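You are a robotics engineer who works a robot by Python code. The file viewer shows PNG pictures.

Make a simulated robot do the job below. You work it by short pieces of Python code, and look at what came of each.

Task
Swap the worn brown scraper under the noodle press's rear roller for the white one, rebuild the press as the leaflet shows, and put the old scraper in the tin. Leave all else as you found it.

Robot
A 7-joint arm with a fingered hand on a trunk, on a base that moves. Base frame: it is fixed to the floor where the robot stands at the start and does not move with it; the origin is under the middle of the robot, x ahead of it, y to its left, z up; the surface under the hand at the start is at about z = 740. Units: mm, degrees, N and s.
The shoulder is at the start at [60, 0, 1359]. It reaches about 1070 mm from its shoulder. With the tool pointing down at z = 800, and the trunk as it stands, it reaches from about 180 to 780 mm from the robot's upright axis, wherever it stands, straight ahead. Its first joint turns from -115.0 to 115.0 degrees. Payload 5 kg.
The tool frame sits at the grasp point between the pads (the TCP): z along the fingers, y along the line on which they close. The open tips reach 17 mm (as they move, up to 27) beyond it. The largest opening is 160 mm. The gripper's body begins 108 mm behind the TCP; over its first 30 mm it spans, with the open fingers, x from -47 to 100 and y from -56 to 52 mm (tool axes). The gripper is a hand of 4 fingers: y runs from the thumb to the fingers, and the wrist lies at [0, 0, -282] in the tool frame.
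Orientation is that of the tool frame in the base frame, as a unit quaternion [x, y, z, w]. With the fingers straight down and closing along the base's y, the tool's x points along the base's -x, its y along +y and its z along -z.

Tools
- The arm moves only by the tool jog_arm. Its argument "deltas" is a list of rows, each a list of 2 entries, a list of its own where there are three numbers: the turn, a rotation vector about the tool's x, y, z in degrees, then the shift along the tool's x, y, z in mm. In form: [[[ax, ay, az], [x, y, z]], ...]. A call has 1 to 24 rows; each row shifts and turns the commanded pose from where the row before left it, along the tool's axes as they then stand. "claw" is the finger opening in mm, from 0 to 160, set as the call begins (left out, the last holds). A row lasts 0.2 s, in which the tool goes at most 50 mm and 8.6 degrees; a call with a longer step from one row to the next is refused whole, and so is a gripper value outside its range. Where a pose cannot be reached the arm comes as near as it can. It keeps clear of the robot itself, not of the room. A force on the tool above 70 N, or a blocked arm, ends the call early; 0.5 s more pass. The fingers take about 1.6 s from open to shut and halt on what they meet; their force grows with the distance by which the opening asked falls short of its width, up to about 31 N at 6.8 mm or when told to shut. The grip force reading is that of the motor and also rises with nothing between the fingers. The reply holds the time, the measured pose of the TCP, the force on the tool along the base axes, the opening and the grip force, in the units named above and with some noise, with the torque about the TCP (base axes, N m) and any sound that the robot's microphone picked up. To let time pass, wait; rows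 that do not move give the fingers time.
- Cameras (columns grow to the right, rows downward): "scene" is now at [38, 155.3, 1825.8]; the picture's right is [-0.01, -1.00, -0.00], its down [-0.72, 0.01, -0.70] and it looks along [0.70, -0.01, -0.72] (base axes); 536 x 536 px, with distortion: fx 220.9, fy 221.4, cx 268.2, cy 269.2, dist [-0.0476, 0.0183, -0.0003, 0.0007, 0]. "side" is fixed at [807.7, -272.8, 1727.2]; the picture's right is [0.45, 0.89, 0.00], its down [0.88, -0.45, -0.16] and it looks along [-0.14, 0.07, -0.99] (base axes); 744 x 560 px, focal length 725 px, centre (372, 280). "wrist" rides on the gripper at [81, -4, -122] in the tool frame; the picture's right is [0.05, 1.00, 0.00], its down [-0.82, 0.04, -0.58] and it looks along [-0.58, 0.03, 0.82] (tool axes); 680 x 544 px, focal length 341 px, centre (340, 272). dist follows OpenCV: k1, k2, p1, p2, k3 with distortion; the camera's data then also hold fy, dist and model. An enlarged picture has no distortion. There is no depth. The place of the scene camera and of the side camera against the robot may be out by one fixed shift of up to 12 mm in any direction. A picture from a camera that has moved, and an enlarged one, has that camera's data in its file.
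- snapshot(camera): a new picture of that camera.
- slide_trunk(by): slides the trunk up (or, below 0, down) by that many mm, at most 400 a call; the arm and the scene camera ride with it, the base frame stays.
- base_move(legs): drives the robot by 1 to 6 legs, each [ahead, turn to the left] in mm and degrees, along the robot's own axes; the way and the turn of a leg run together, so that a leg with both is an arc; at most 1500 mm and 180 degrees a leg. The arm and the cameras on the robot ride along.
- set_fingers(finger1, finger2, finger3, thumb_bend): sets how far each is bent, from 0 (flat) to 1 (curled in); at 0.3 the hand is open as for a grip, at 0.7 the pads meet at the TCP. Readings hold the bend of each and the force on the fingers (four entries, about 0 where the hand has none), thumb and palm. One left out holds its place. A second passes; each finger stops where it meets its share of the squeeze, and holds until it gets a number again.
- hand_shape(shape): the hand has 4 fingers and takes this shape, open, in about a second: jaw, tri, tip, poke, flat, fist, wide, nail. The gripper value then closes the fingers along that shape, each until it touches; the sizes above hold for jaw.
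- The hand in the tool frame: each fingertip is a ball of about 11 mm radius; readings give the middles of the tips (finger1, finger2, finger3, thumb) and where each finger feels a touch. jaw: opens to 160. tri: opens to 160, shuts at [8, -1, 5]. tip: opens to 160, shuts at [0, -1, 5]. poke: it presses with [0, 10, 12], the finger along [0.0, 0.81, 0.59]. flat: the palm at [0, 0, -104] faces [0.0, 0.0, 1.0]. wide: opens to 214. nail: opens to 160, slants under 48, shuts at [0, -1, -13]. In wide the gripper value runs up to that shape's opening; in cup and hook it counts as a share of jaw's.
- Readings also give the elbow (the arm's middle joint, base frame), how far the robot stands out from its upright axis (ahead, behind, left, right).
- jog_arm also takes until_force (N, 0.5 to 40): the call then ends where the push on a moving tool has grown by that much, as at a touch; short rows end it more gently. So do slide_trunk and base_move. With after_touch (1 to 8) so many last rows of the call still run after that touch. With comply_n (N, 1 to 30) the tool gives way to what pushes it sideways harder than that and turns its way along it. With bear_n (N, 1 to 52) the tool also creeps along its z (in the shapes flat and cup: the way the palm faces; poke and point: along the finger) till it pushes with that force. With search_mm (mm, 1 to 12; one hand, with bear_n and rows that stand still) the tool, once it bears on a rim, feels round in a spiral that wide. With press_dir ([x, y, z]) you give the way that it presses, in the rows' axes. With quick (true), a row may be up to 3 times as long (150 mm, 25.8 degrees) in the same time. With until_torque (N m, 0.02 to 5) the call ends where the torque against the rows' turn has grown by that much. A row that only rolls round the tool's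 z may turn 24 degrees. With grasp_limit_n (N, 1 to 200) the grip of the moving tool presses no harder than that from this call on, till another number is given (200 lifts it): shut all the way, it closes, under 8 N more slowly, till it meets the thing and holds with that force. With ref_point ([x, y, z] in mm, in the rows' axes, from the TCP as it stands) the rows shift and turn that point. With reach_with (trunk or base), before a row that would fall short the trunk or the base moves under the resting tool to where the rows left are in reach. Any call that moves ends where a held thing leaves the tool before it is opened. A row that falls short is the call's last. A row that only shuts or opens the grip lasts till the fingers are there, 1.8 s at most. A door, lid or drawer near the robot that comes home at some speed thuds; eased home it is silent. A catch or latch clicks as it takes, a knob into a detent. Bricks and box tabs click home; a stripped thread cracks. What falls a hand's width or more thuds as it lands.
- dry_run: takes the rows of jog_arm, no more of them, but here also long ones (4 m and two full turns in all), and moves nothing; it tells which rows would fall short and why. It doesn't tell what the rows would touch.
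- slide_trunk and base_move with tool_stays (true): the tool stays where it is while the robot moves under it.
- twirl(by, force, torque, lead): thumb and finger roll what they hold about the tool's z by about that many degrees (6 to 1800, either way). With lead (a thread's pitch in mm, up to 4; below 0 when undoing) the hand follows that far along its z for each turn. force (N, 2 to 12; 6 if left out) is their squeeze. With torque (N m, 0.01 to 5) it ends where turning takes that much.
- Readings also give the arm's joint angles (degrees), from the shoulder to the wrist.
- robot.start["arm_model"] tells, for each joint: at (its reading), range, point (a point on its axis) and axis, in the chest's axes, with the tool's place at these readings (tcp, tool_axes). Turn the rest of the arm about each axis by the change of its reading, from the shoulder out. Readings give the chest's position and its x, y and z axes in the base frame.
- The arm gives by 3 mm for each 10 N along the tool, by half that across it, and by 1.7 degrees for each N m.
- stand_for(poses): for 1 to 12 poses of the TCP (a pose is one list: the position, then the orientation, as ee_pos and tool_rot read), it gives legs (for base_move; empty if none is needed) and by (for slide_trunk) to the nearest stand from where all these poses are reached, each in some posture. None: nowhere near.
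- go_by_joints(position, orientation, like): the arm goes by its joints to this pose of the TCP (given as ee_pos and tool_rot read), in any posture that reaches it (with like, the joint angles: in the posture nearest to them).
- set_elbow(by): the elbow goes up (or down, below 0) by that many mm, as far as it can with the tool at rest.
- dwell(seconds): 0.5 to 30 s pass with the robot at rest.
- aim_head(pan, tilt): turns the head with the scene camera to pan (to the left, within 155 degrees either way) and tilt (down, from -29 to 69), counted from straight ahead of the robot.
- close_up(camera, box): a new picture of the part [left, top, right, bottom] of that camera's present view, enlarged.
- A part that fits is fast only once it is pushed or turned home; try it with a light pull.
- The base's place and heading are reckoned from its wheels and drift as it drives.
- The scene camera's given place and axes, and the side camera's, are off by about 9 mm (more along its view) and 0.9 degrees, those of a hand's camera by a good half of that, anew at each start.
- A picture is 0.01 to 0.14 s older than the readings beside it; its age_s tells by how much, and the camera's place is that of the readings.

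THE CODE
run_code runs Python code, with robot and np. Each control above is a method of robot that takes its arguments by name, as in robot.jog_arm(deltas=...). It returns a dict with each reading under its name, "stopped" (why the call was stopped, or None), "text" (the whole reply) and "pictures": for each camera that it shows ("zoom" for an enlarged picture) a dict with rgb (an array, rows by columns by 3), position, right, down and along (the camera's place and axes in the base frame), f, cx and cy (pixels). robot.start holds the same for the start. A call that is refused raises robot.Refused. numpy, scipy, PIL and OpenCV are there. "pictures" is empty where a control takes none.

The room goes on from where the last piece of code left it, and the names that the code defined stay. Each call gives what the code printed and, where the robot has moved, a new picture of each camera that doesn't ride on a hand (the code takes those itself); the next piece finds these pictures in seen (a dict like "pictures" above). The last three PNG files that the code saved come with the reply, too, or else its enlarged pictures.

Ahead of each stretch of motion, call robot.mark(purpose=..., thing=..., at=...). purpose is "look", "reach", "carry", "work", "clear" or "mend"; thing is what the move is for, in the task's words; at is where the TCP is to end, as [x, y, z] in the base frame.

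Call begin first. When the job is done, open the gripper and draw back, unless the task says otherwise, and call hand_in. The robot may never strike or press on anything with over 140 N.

Request:
begin()

```text
The code runs in /workdir/runs/start0.
time: 0.0
ee_pos: [401.2, -324.9, 1049.5]
tool_rot: [0.0, 1.0, -0.001, 0.0]
contact_force: [-0.4, -0.1, 0.2]
wrist_torque: [0.0, 0.0, -0.01]
finger_gap: 160.0
finger_force: 0.1
shape: jaw
bend: [0.3, 0.3, 0.3, 0.3]
finger forces: [0.0, 0.0, 0.0, 0.0, 0.1, 0.0]
fingertips: [[29.8, 90.5, 7.3], [0.0, 90.8, 7.3], [-30.4, 89.8, 6.7], [-0.3, -92.7, 3.9]]
joint angles: [79.2, 43.0, 42.7, 117.5, -59.5, 44.8, -106.0]
elbow: [139.0, -274.9, 1623.4]
trunk travel left (down, up): [-968.0, 22.0]
robot x, y, heading: [1.1, 0.6, 0.1]
stands out: [458.0, 302.0, 345.0, 432.0]
chest position: [0.8, -0.4, 1359.5]
chest axes: [[1.0, 0.0, 0.0], [0.0, 1.0, 0.0001], [0.0, -0.0001, 1.0]]
head pan, tilt: [-0.7, 45.8]
at 0 s; pictures: scene, side
```

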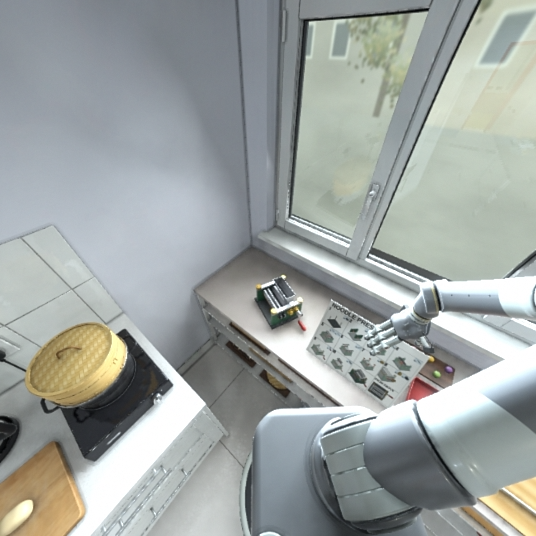

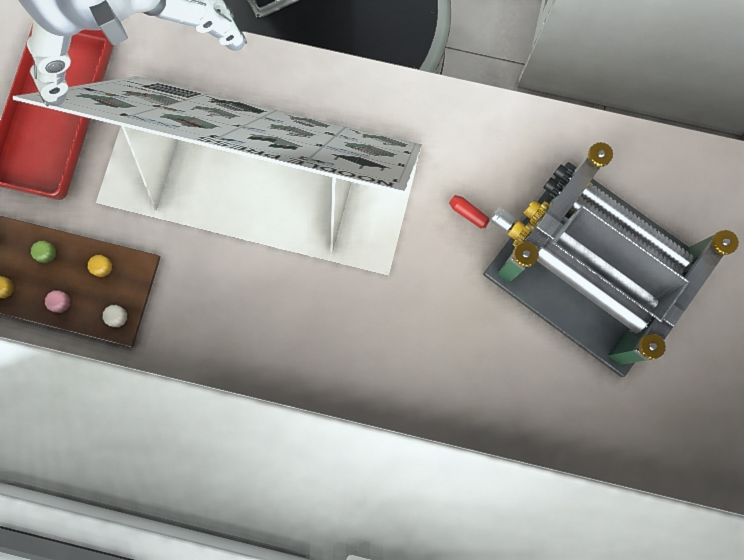

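```python
from PIL import Image
import cv2, json
print({k:v for k,v in robot.start.items() if k not in ('pictures','text')})
def save(p,name):
    Image.fromarray(p['rgb']).save(name)
def cu(cam,box,name):
    r=robot.close_up(camera=cam,box=box)
    p=r['pictures']['zoom']; save(p,name); return p
p=cu('scene',[300,290,440,420],'a.png'); print(p['rgb'].shape, {k:v for k,v in p.items() if k!='rgb'})
p=cu('scene',[245,265,325,345],'b.png')
p=cu('side',[440,120,744,400],'c.png')
```

```text
{'stopped': None, 'time': 0.0, 'ee_pos': [401.2, -324.9, 1049.5], 'tool_rot': [0.0, 1.0, -0.001, 0.0], 'contact_force': [-0.4, -0.1, 0.2], 'wrist_torque': [0.0, 0.0, -0.01], 'finger_gap': 160.0, 'finger_force': 0.1, 'shape': 'jaw', 'bend': [0.3, 0.3, 0.3, 0.3], 'finger forces': [0.0, 0.0, 0.0, 0.0, 0.1, 0.0], 'fingertips': [[29.8, 90.5, 7.3], [0.0, 90.8, 7.3], [-30.4, 89.8, 6.7], [-0.3, -92.7, 3.9]], 'joint angles': [79.2, 43.0, 42.7, 117.5, -59.5, 44.8, -106.0], 'elbow': [139.0, -274.9, 1623.4], 'trunk travel left (down, up)': [-968.0, 22.0], 'robot x, y, heading': [1.1, 0.6, 0.1], 'stands out': [458.0, 302.0, 345.0, 432.0], 'chest position': [0.8, -0.4, 1359.5], 'chest axes': [[1.0, 0.0, 0.0], [0.0, 1.0, 0.0001], [0.0, -0.0001, 1.0]], 'head pan, tilt': [-0.7, 45.8], 'arm_model': {'at': [79.25, 42.95, 42.66, 117.53, -59.53, 44.78, -106.04], 'range': [[-112.0, 112.0], [-18.0, 155.0], [-147.0, 147.0], [2.0, 147.0], [-164.0, 164.0], [-164.0, 164.0], [-172.0, 172.0]], 'point': [[60.0, 0.1, -99.9], [60.0, 0.1, 0.1], [74.7, -77.6, 85.0], [139.4, -274.8, 263.4], [236.0, -311.6, 181.5], [401.9, -324.2, -27.7], [401.9, -324.2, -97.7]], 'axis': [[0.0, -0.0001, -1.0], [0.9824, 0.1866, 0.0], [0.1271, -0.6694, 0.732], [0.6299, 0.6245, 0.4617], [0.6207, -0.0474, -0.7826], [0.2386, 0.8323, -0.5003],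 [-0.0004, -0.0001, -1.0]], 'slides': [False, False, False, False, False, False, False], 'tcp': [401.8, -324.3, -309.4], 'tool_axes': [[-1.0, -0.0005, 0.0004], [-0.0005, 1.0, -0.0001], [-0.0004, -0.0001, -1.0]]}}
(536, 536, 3) {'position': array([  38. ,  155.3, 1825.8]), 'right': array([-1.180e-02, -9.999e-01, -1.000e-04]), 'down': array([-0.7167,  0.0085, -0.6974]), 'along': array([ 0.6973, -0.0082, -0.7167]), 'f': 816.3, 'cx': -117.8, 'cy': -57.1, 'age_s': 0.051}
at 0 s; pictures: a.png, b.png, c.png
```

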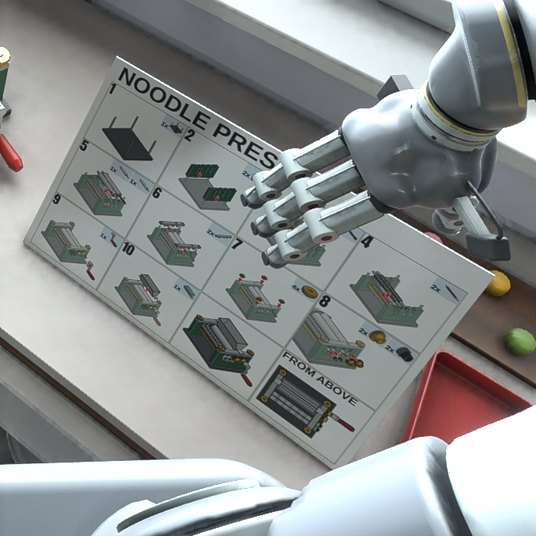

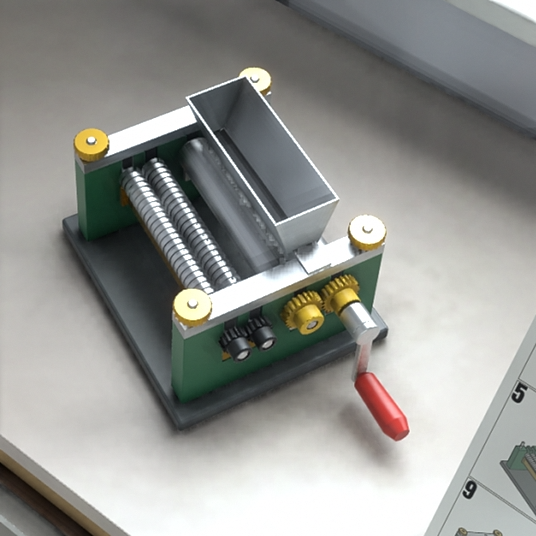

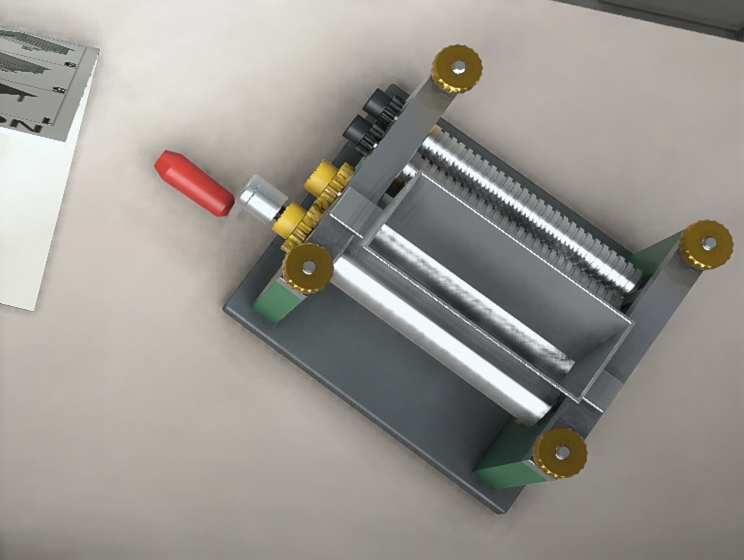

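```python
def up(p,name,k=2):
    im=Image.fromarray(p['rgb']); im=im.resize((im.width*k,im.height*k),Image.LANCZOS); im.save(name)
for i,b in enumerate([[305,300,375,370],[345,335,415,405],[360,325,430,395]]):
    p=robot.close_up(camera='scene',box=b)['pictures']['zoom']; up(p,f'l{i}.png')
```

```text
at 0 s; pictures: l0.png, l1.png, l2.png
```

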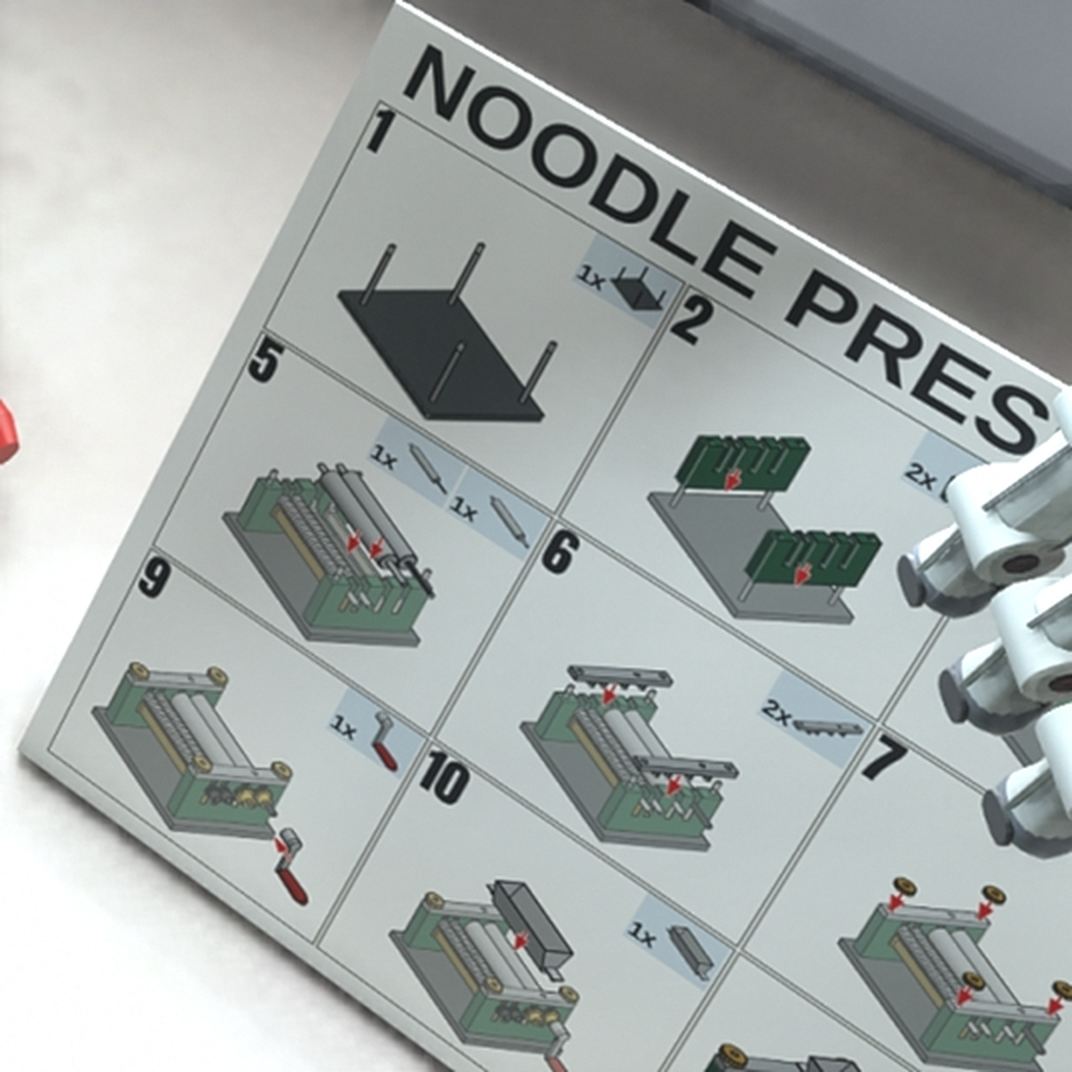

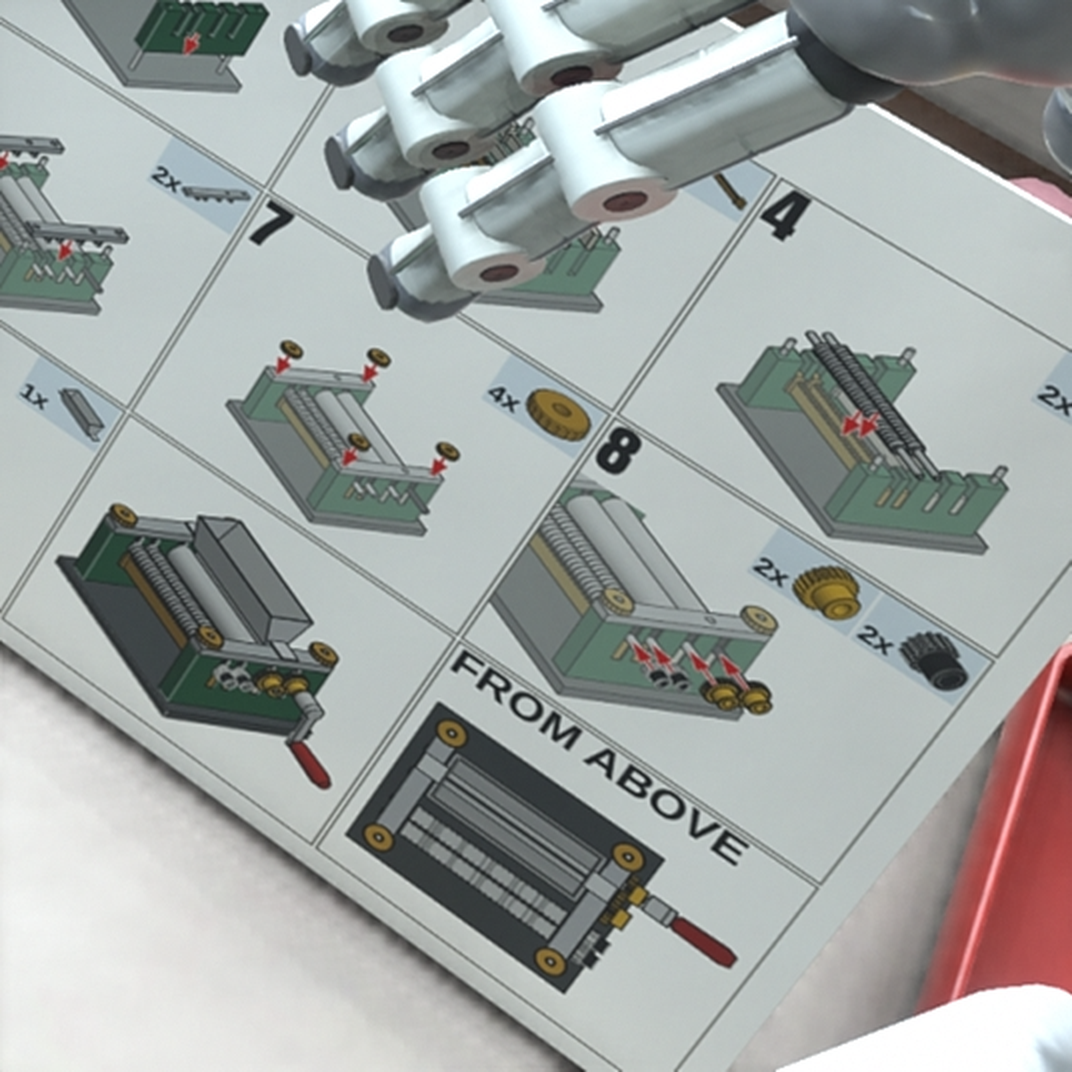

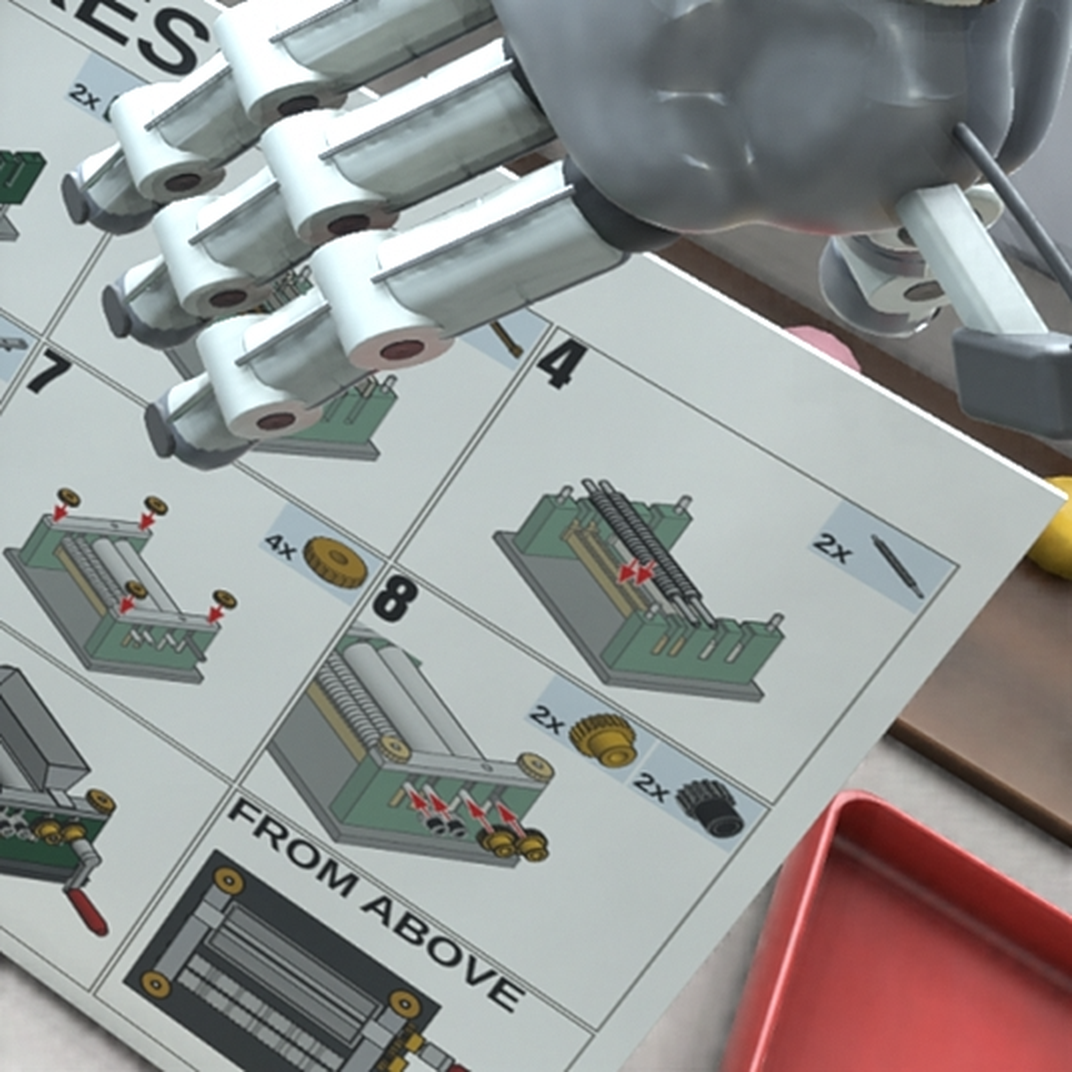

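```python
p=cu('side',[0,0,280,220],'a.png')
p=cu('scene',[380,330,536,486],'b.png')
r=robot.snapshot(camera='wrist'); save(r['pictures']['wrist'],'c.png'); print({k:v for k,v in r['pictures']['wrist'].items() if k!='rgb'})
```

```text
{'position': array([ 320.2, -329.2, 1171.5]), 'right': array([-0.0521,  0.9986,  0.    ]), 'down': array([0.8154, 0.0424, 0.5772]), 'along': array([ 0.5764,  0.0301, -0.8165]), 'f': 341.2, 'cx': 340.0, 'cy': 272.0, 'age_s': 0.024}
at 0 s; pictures: a.png, b.png, c.png
```

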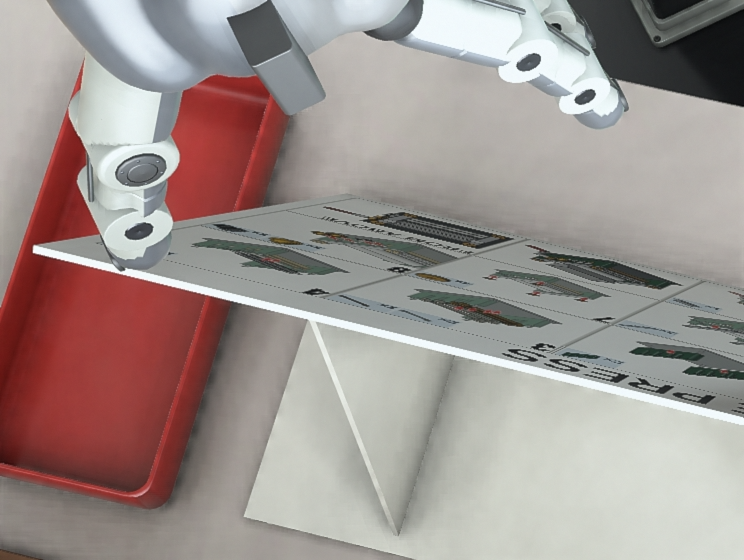

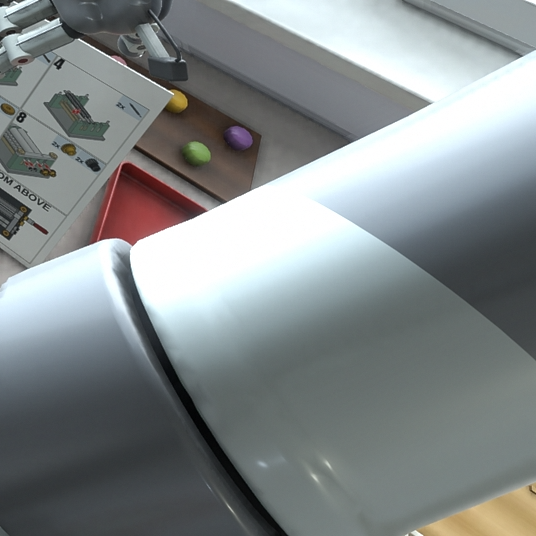

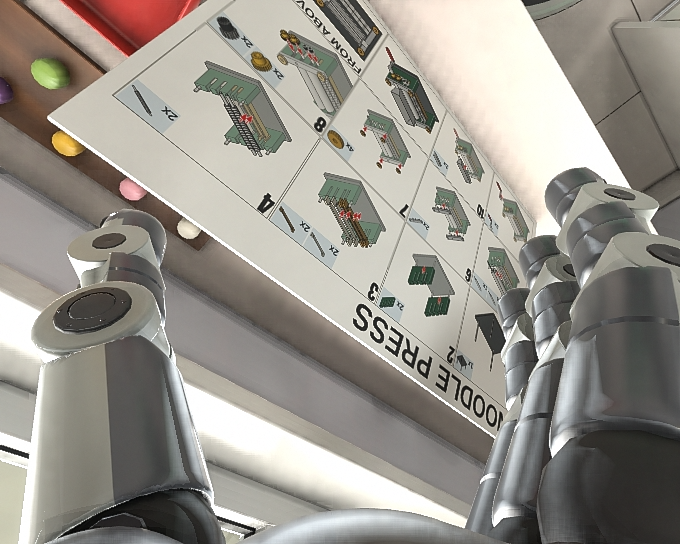

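```python
def cur(cam,box,name,rot=0,k=1):
    p=robot.close_up(camera=cam,box=box)['pictures']['zoom']
    im=Image.fromarray(p['rgb'])
    if k!=1: im=im.resize((int(im.width*k),int(im.height*k)),Image.LANCZOS)
    if rot: im=im.rotate(rot,expand=True,resample=Image.BICUBIC)
    im.save(name); return p
p=cur('wrist',[270,160,400,270],'a.png',180,1.6)
p=cur('wrist',[180,10,360,170],'b.png',180,1.6)
p=cur('scene',[185,235,345,395],'c.png',0,2)
```

```text
at 0 s; pictures: a.png, b.png, c.png
```

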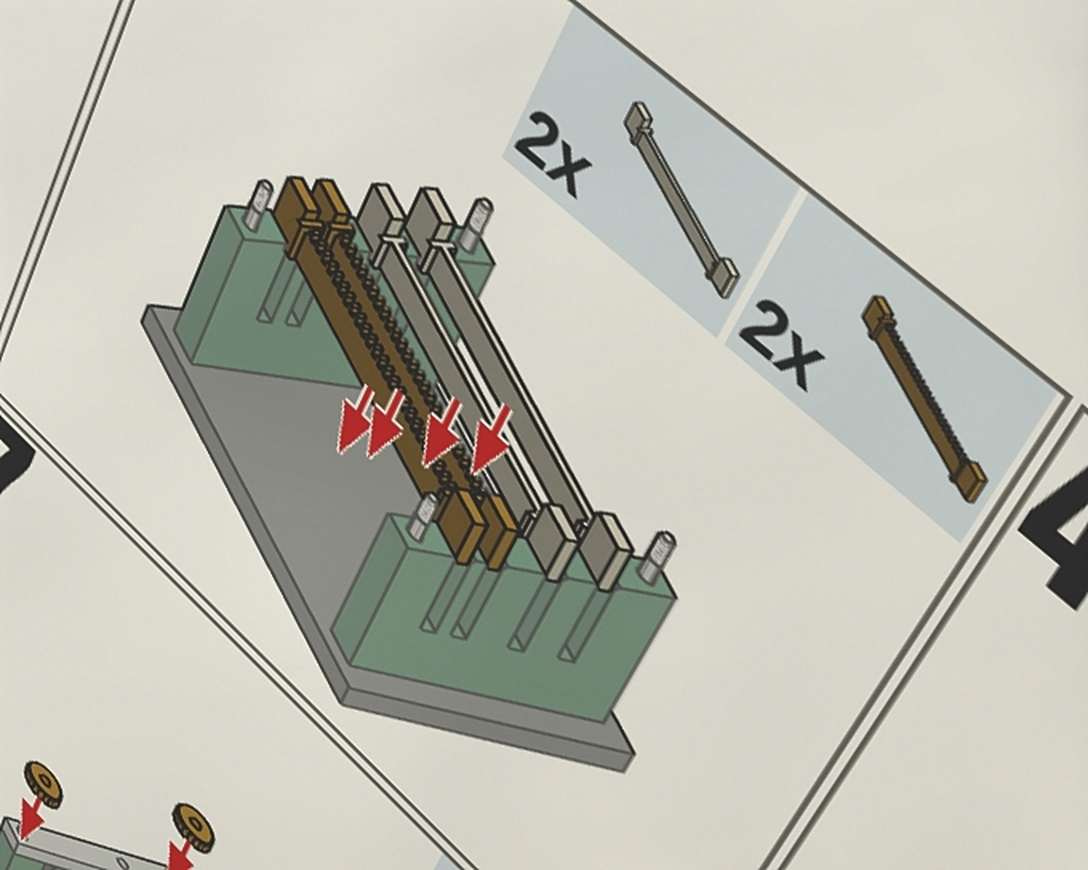

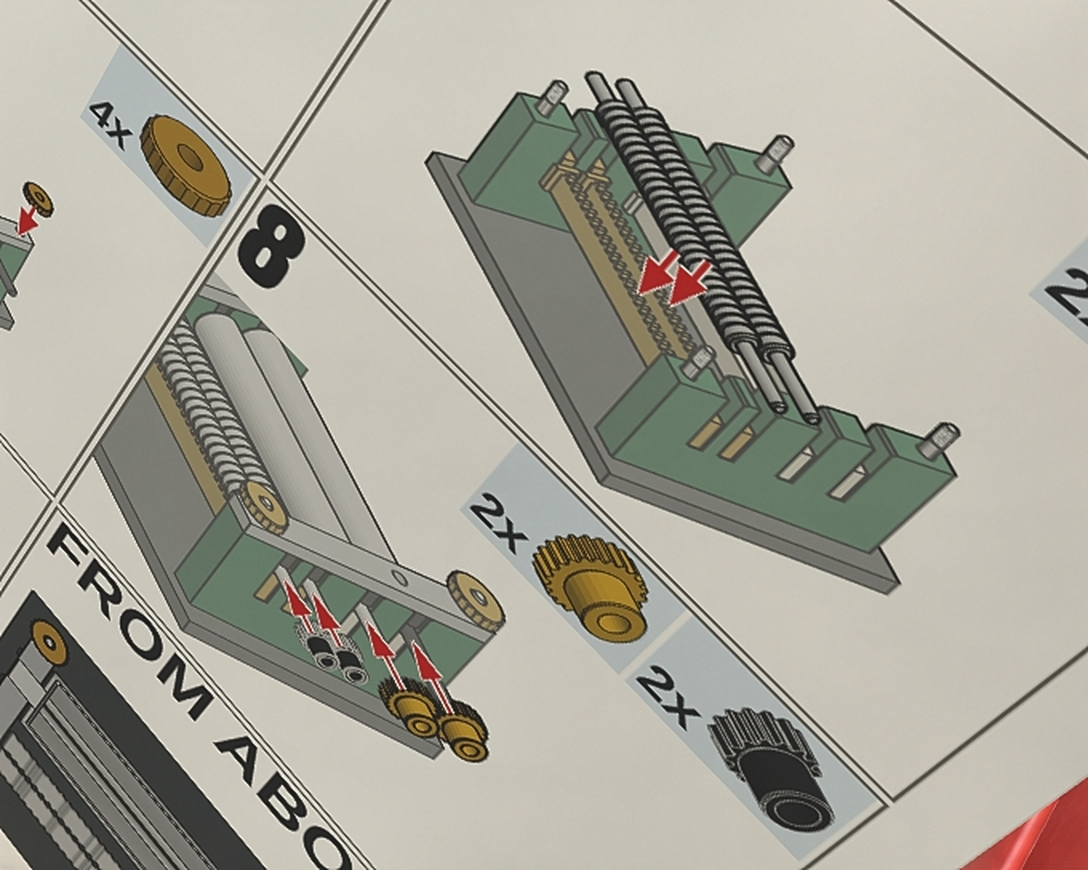

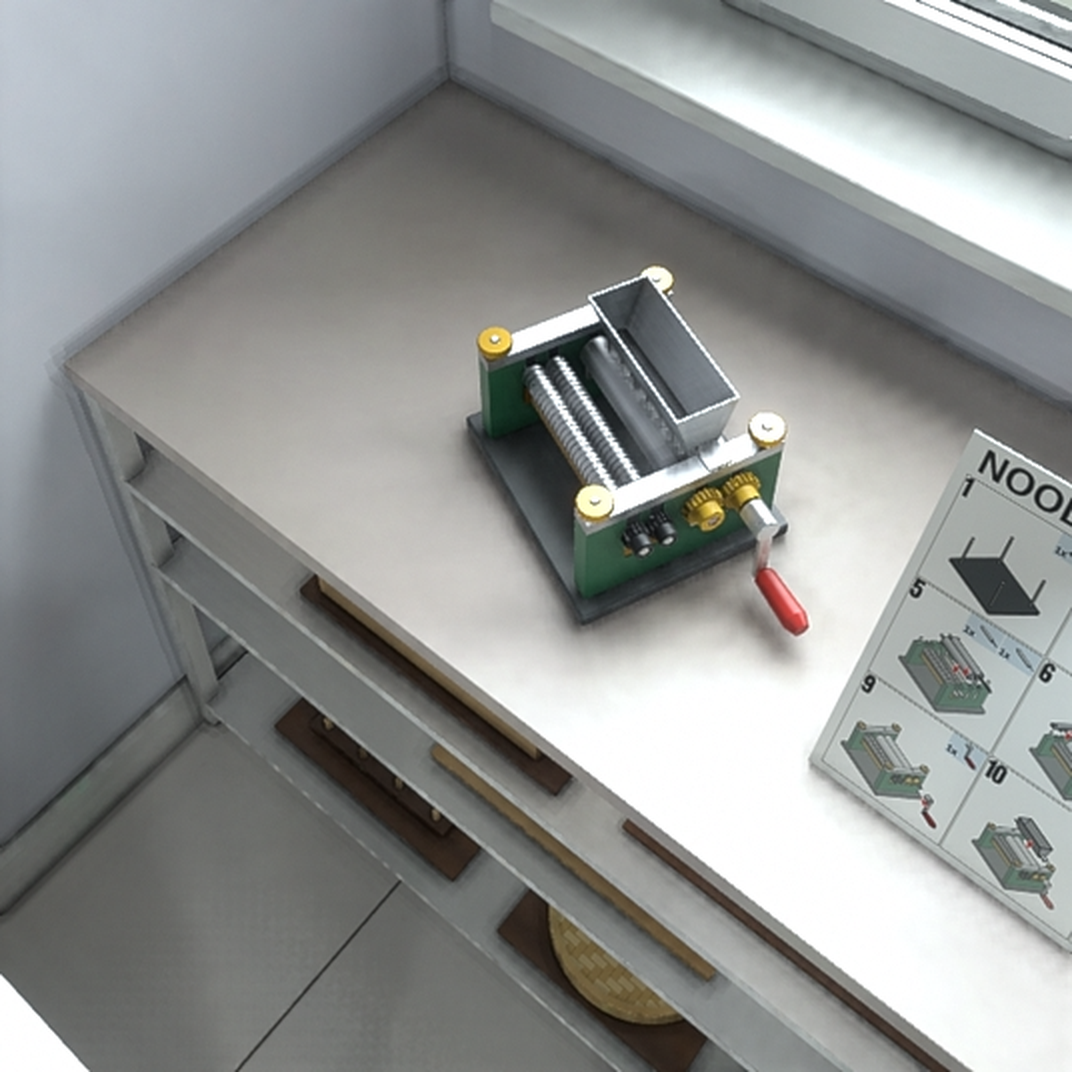

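```python
p=cur('wrist',[0,0,200,160],'a.png',0,1.2)
p=cur('scene',[420,420,536,536],'b.png',0,1.5)
p=cur('side',[0,0,140,105],'c.png',0,1.2)
```

```text
at 0 s; pictures: a.png, b.png, c.png
```

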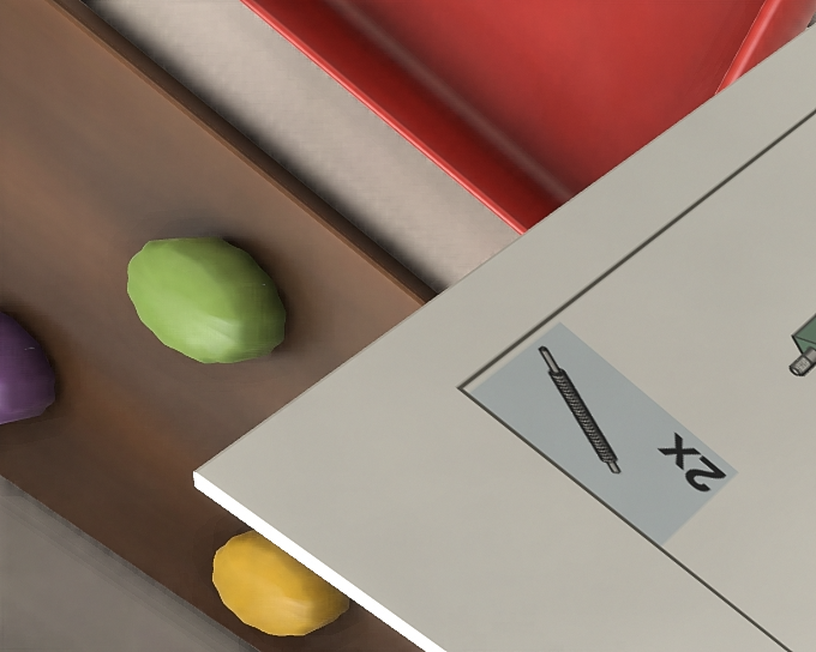

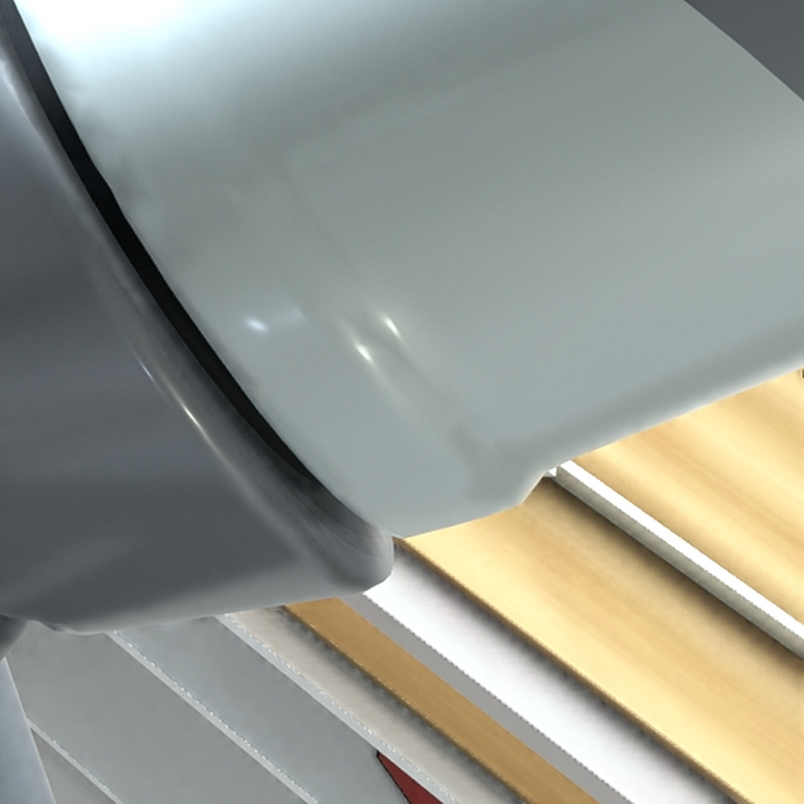

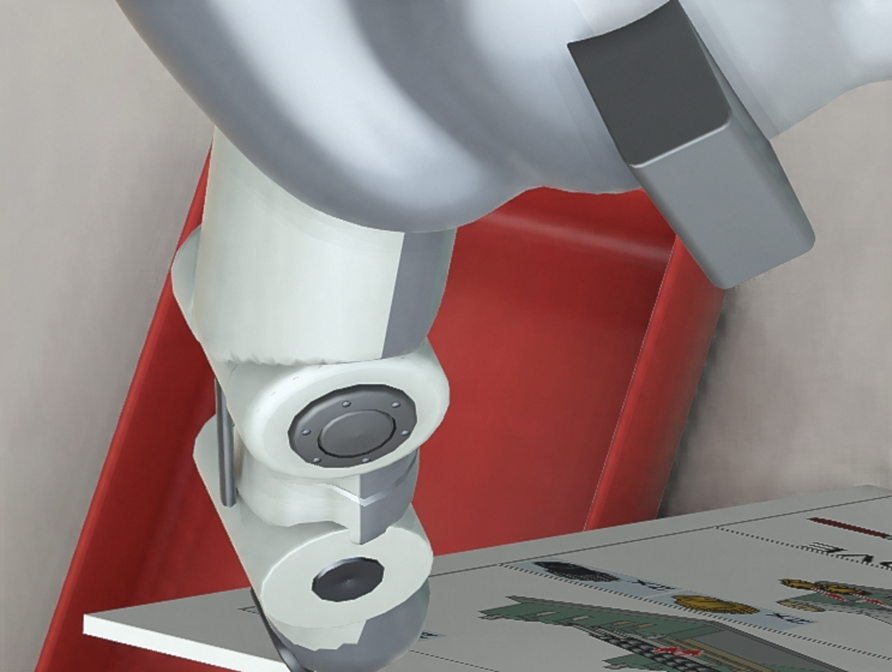

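```python
from scipy.spatial.transform import Rotation as Rot
def ray(p,u,v):
    d=p['along']+p['right']*(u-p['cx'])/p['f']+p['down']*(v-p['cy'])/p.get('fy',p['f'])
    return np.array(p['position'],float), d/np.linalg.norm(d)
def proj(p,P):
    d=np.array(P,float)-p['position']; z=d@p['along']
    return np.array([p['cx']+p['f']*(d@p['right'])/z, p['cy']+p['f']*(d@p['down'])/z])
def onz(p,u,v,z):
    o,d=ray(p,u,v); return o+d*(z-o[2])/d[2]
def tri(rs):
    A=np.zeros((3,3));b=np.zeros(3)
    for o,d in rs:
        M=np.eye(3)-np.outer(d,d);A+=M;b+=M@o
    P=np.linalg.solve(A,b)
    return P,[round(float(np.linalg.norm(np.cross(P-o,d))),2) for o,d in rs]
np.set_printoptions(precision=1,suppress=True)
S0=cur('scene',[250,268,314,332],'a.png',0,2)
D0=cur('side',[560,130,744,268],'b.png',0,1.5)
D1=cur('side',[440,130,744,390],'c.png',0,1.5)
for p in (S0,D0,D1): print(p['rgb'].shape,{k:v for k,v in p.items() if k!='rgb'})
```

```text
(536, 536, 3) {'position': array([  38. ,  155.3, 1825.8]), 'right': array([-0., -1., -0.]), 'down': array([-0.7,  0. , -0.7]), 'along': array([ 0.7, -0. , -0.7]), 'f': 1840.3, 'cx': 152.2, 'cy': 10.3, 'age_s': 0.051}
(560, 744, 3) {'position': array([ 807.7, -272.8, 1727.2]), 'right': array([0.5, 0.9, 0. ]), 'down': array([ 0.9, -0.4, -0.2]), 'along': array([-0.1,  0.1, -1. ]), 'f': 2931.3, 'cx': -760.2, 'cy': 607.5, 'age_s': 0.084}
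(560, 744, 3) {'position': array([ 807.7, -272.8, 1727.2]), 'right': array([0.5, 0.9, 0. ]), 'down': array([ 0.9, -0.4, -0.2]), 'along': array([-0.1,  0.1, -1. ]), 'f': 1561.4, 'cx': -57.2, 'cy': 323.1, 'age_s': 0.084}
at 0 s; pictures: a.png, b.png, c.png
```

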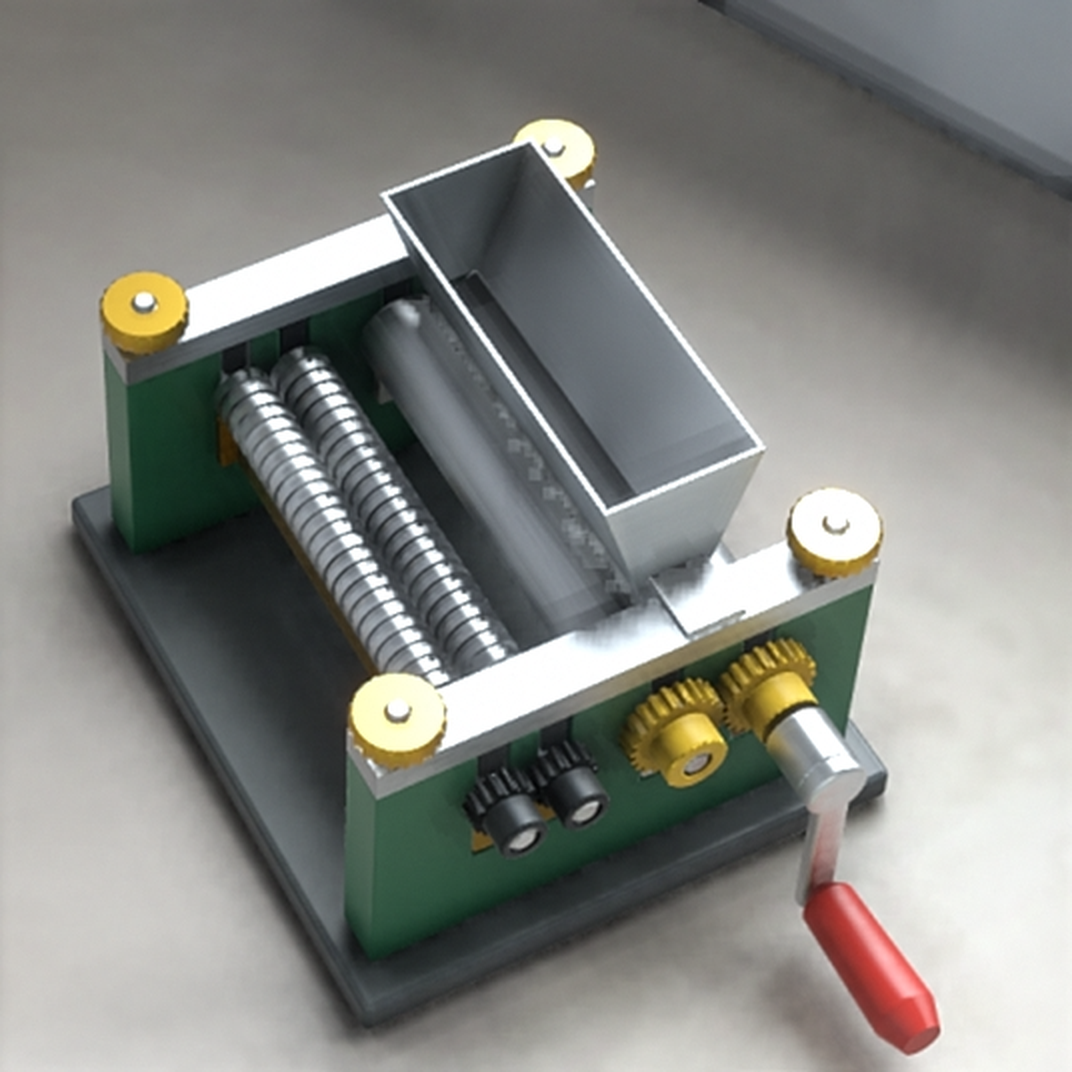

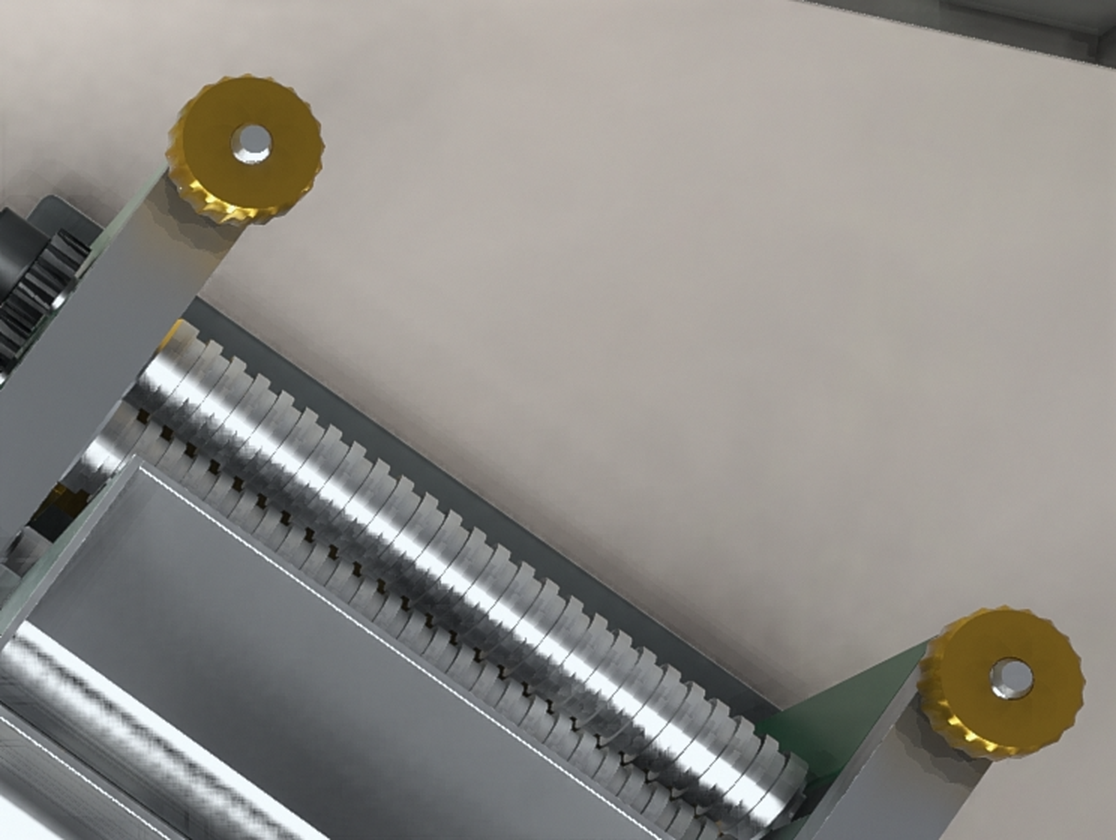

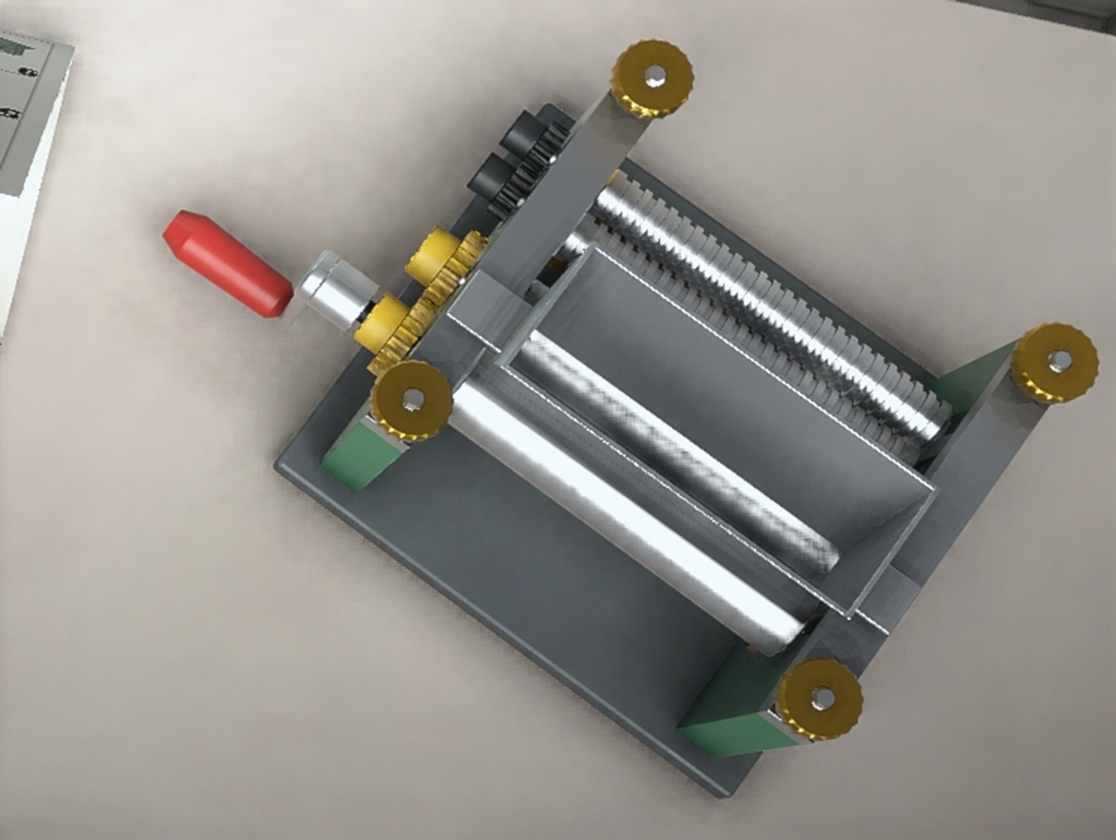

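```python
np.set_printoptions(precision=2,suppress=True)
F={'FR':((399,708),(656,75)),'FL':((144,300),(1060,361)),'RR':((836,522),(414,399)),'RL':((554,146),(824,698)),
'hFL':((383,195),(935,488)),'hFR':((609,513),(595,248)),'hRR':((764,448),(499,366)),'hRL':((530,142),(849,616)),
'bRR':((886,772),(277,463)),'bFR':((365,1012),(550,104)),'tabR_f':((688,637),(480,270)),'tabR_r':((745,613),(448,314)),'handle':((922,1040),(172,222)),
'sideRRbot':((850,740),(321,465))}
G={}
for k,(a,b) in F.items():
    P,e=tri([ray(S0,a[0]/2,a[1]/2),ray(D1,b[0]/1.5,b[1]/1.5)]);G[k]=P;print(k,P,e)
for a,b in [('FR','FL'),('RR','RL'),('FR','RR'),('FL','RL'),('hFR','hFL'),('hFR','hRR'),('bRR','bFR')]:
    d=G[b]-G[a];print(a,b,np.linalg.norm(d),np.degrees(np.arctan2(d[1],d[0])))
```

```text
FR [669.76 116.71 872.82] [2.75, 2.75]
FL [834.8  197.76 869.78] [2.9, 2.9]
RR [738.72 -25.43 871.7 ] [3.34, 3.34]
RL [903.96  55.18 869.06] [3.0, 3.0]
hFL [853.62 116.92 900.66] [3.14, 3.14]
hFR [721.37  50.9  901.67] [2.42, 2.42]
hRR [744.63  -0.61 902.38] [3.77, 3.77]
hRL [879.42  66.48 898.47] [2.71, 2.71]
bRR [726.48 -54.55 745.38] [3.62, 3.62]
bFR [639.24 126.6  744.19] [2.35, 2.35]
tabR_f [704.66  24.37 858.7 ] [2.65, 2.65]
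tabR_r [714.15   5.4  857.86] [2.66, 2.66]
handle [616.1  -49.82 764.11] [2.97, 2.97]
sideRRbot [735.55 -41.22 752.56] [2.19, 2.19]
FR FL 183.8862797608435 26.156566053358766
RR RL 183.87941369555676 26.00290402224317
FR RR 157.98762669078027 -64.12278904539833
FL RL 158.47843907067374 -64.12245639513638
hFR hFL 147.8183117260019 26.527605847834444
hFR hRR 56.52528448235179 -65.69483165621675
bRR bFR 201.07276379205175 115.71356945628415
at 0 s; pictures: none, as the robot has not moved
```

```python
side0=robot.start['pictures']['side']; sc0=robot.start['pictures']['scene']
print(sc0.keys())
def scray(p,u,v):
    K=np.array([[p['f'],0,p['cx']],[0,p.get('fy',p['f']),p['cy']],[0,0,1]])
    x=cv2.undistortPoints(np.array([[[u,v]]],float),K,np.array(p['dist'],float))[0,0]
    d=p['along']+p['right']*x[0]+p['down']*x[1]
    return np.array(p['position'],float),d/np.linalg.norm(d)
def scz(p,u,v,z):
    o,d=scray(p,u,v);return o+d*(z-o[2])/d[2]
for n,(u,v) in dict(edge1=(250,32),edge2=(744,140),back1=(0,340),back2=(744,513),lf1=(389,274),lf2=(97,203),lf3=(421,144),tin1=(66,199),tin2=(112,35),board=(160,257),board2=(133,347)).items():
    print(n,onz(side0,u,v,738))
for n,(u,v) in dict(cornerF=(194,289),cornerB=(252,247),edge=(330,398),lfBL=(306,349),lfBR=(386,411)).items():
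    print(n,scz(sc0,u,v,738))
print('lf top L',tri([scray(sc0,331,299.5),ray(side0,404,189)]))
print('lf top R',tri([scray(sc0,429.5,358),ray(side0,13,97)]))
for z in (740,800,900): print('stove corner',z,scz(sc0,228,432,z),scz(sc0,125,314,z),scz(sc0,130,536,z))
print('stove floor',scz(sc0,228,440,0))
# top-down mosaic of the scene picture at counter height
def ortho(p,z,x0,x1,y0,y1,s=1.0):
    xs=np.arange(x1,x0,-s);ys=np.arange(y1,y0,-s)
    X,Y=np.meshgrid(xs,ys,indexing='ij');P=np.stack([X,Y,np.full_like(X,z)],-1)-p['position']
    zc=P@p['along'];x=P@p['right']/zc;y=P@p['down']/zc
    if 'dist' in p and p['dist'] is not None:
        k=p['dist'];r2=x*x+y*y;q=1+k[0]*r2+k[1]*r2*r2
        x,y=x*q+2*k[2]*x*y+k[3]*(r2+2*x*x),y*q+k[2]*(r2+2*y*y)+2*k[3]*x*y
    u=p['cx']+p['f']*x;v=p['cy']+p.get('fy',p['f'])*y
    return cv2.remap(p['rgb'],u.astype('f4'),v.astype('f4'),cv2.INTER_CUBIC)
im=ortho(sc0,738,-300,1400,-1000,1000,2.0).copy()
for x in range(-200,1400,200): cv2.line(im,(0,(1400-x)//2),(1000,(1400-x)//2),(255,0,0),1);cv2.putText(im,str(x),(2,(1400-x)//2),0,0.5,(255,255,0))
for y in range(-800,1000,200): cv2.line(im,((1000-y)//2,0),((1000-y)//2,850),(255,0,0),1);cv2.putText(im,str(y),((1000-y)//2,12),0,0.5,(255,255,0))
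Image.fromarray(im).save('a.png')
```

```text
dict_keys(['position', 'right', 'down', 'along', 'f', 'cx', 'cy', 'fy', 'dist', 'model', 'age_s', 'rgb'])
edge1 [ 252.93 -192.53  738.  ]
edge2 [721.28 366.45 738.  ]
back1 [ 507.31 -689.6   738.  ]
back2 [1159.62   96.84  738.  ]
lf1 [ 665.44 -174.4   738.  ]
lf2 [ 389.61 -495.08  738.  ]
lf3 [518.36 -48.04 738.  ]
tin1 [ 364.55 -531.76  738.  ]
tin2 [ 165.99 -374.9   738.  ]
board [ 500.4  -447.61  738.  ]
board2 [ 597.94 -531.51  738.  ]
cornerF [926.69 616.65 738.  ]
cornerB [1333.31  263.53  738.  ]
edge [ 297.69 -121.53  738.  ]
lfBL [525.9  -43.59 738.  ]
lfBR [ 241.78 -352.81  738.  ]
lf top L (array([ 634.64, -143.06, 1008.21]), [4.78, 4.78])
lf top R (array([ 359.22, -464.66, 1005.02]), [4.03, 4.03])
stove corner 740 [178.03 316.94 740.  ] [740.76 981.76 740.  ] [-86.73 599.05 740.  ]
stove corner 800 [170.29 308.01 800.  ] [701.93 936.09 800.  ] [-79.84 574.53 800.  ]
stove corner 900 [157.4  293.12 900.  ] [637.21 859.97 900.  ] [-68.35 533.66 900.  ]
stove floor [229.13 422.32   0.  ]
at 0 s; pictures: a.png
```

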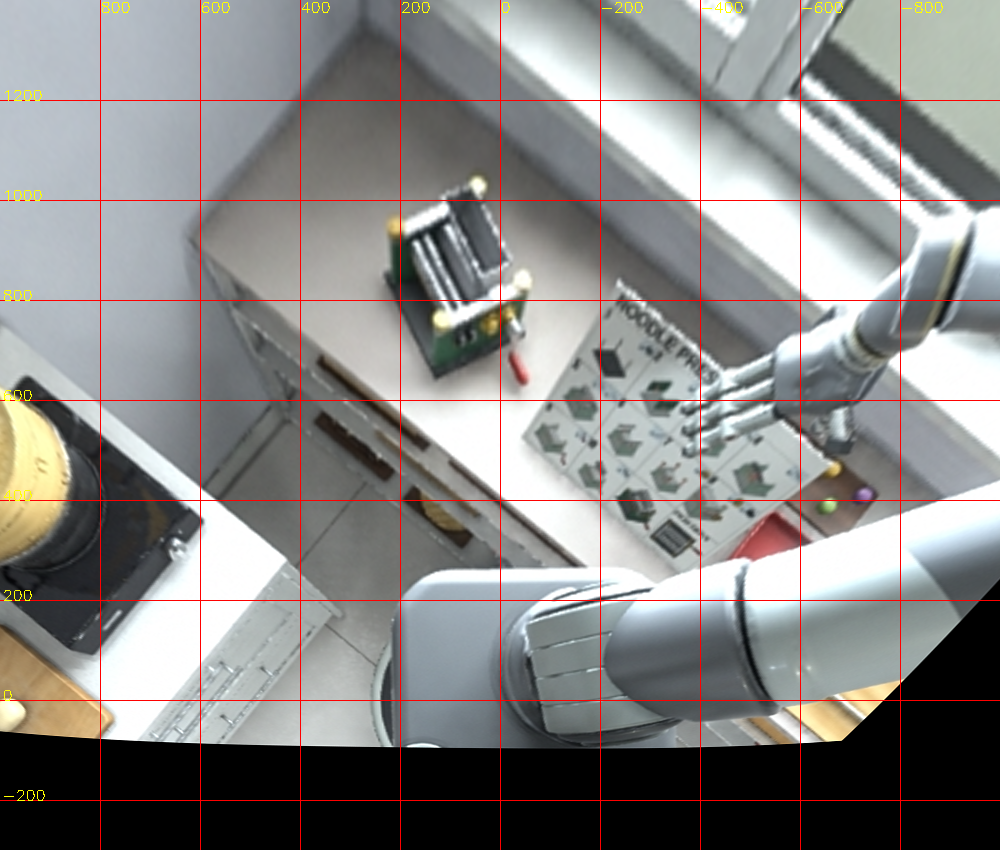

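```python
D2=cur('side',[470,160,594,253],'a.png',0,1.5)
D3=cur('side',[590,285,714,378],'b.png',0,1.5)
p=cur('scene',[150,370,316,536],'c.png',0,2)
```

```text
at 0 s; pictures: a.png, b.png, c.png
```

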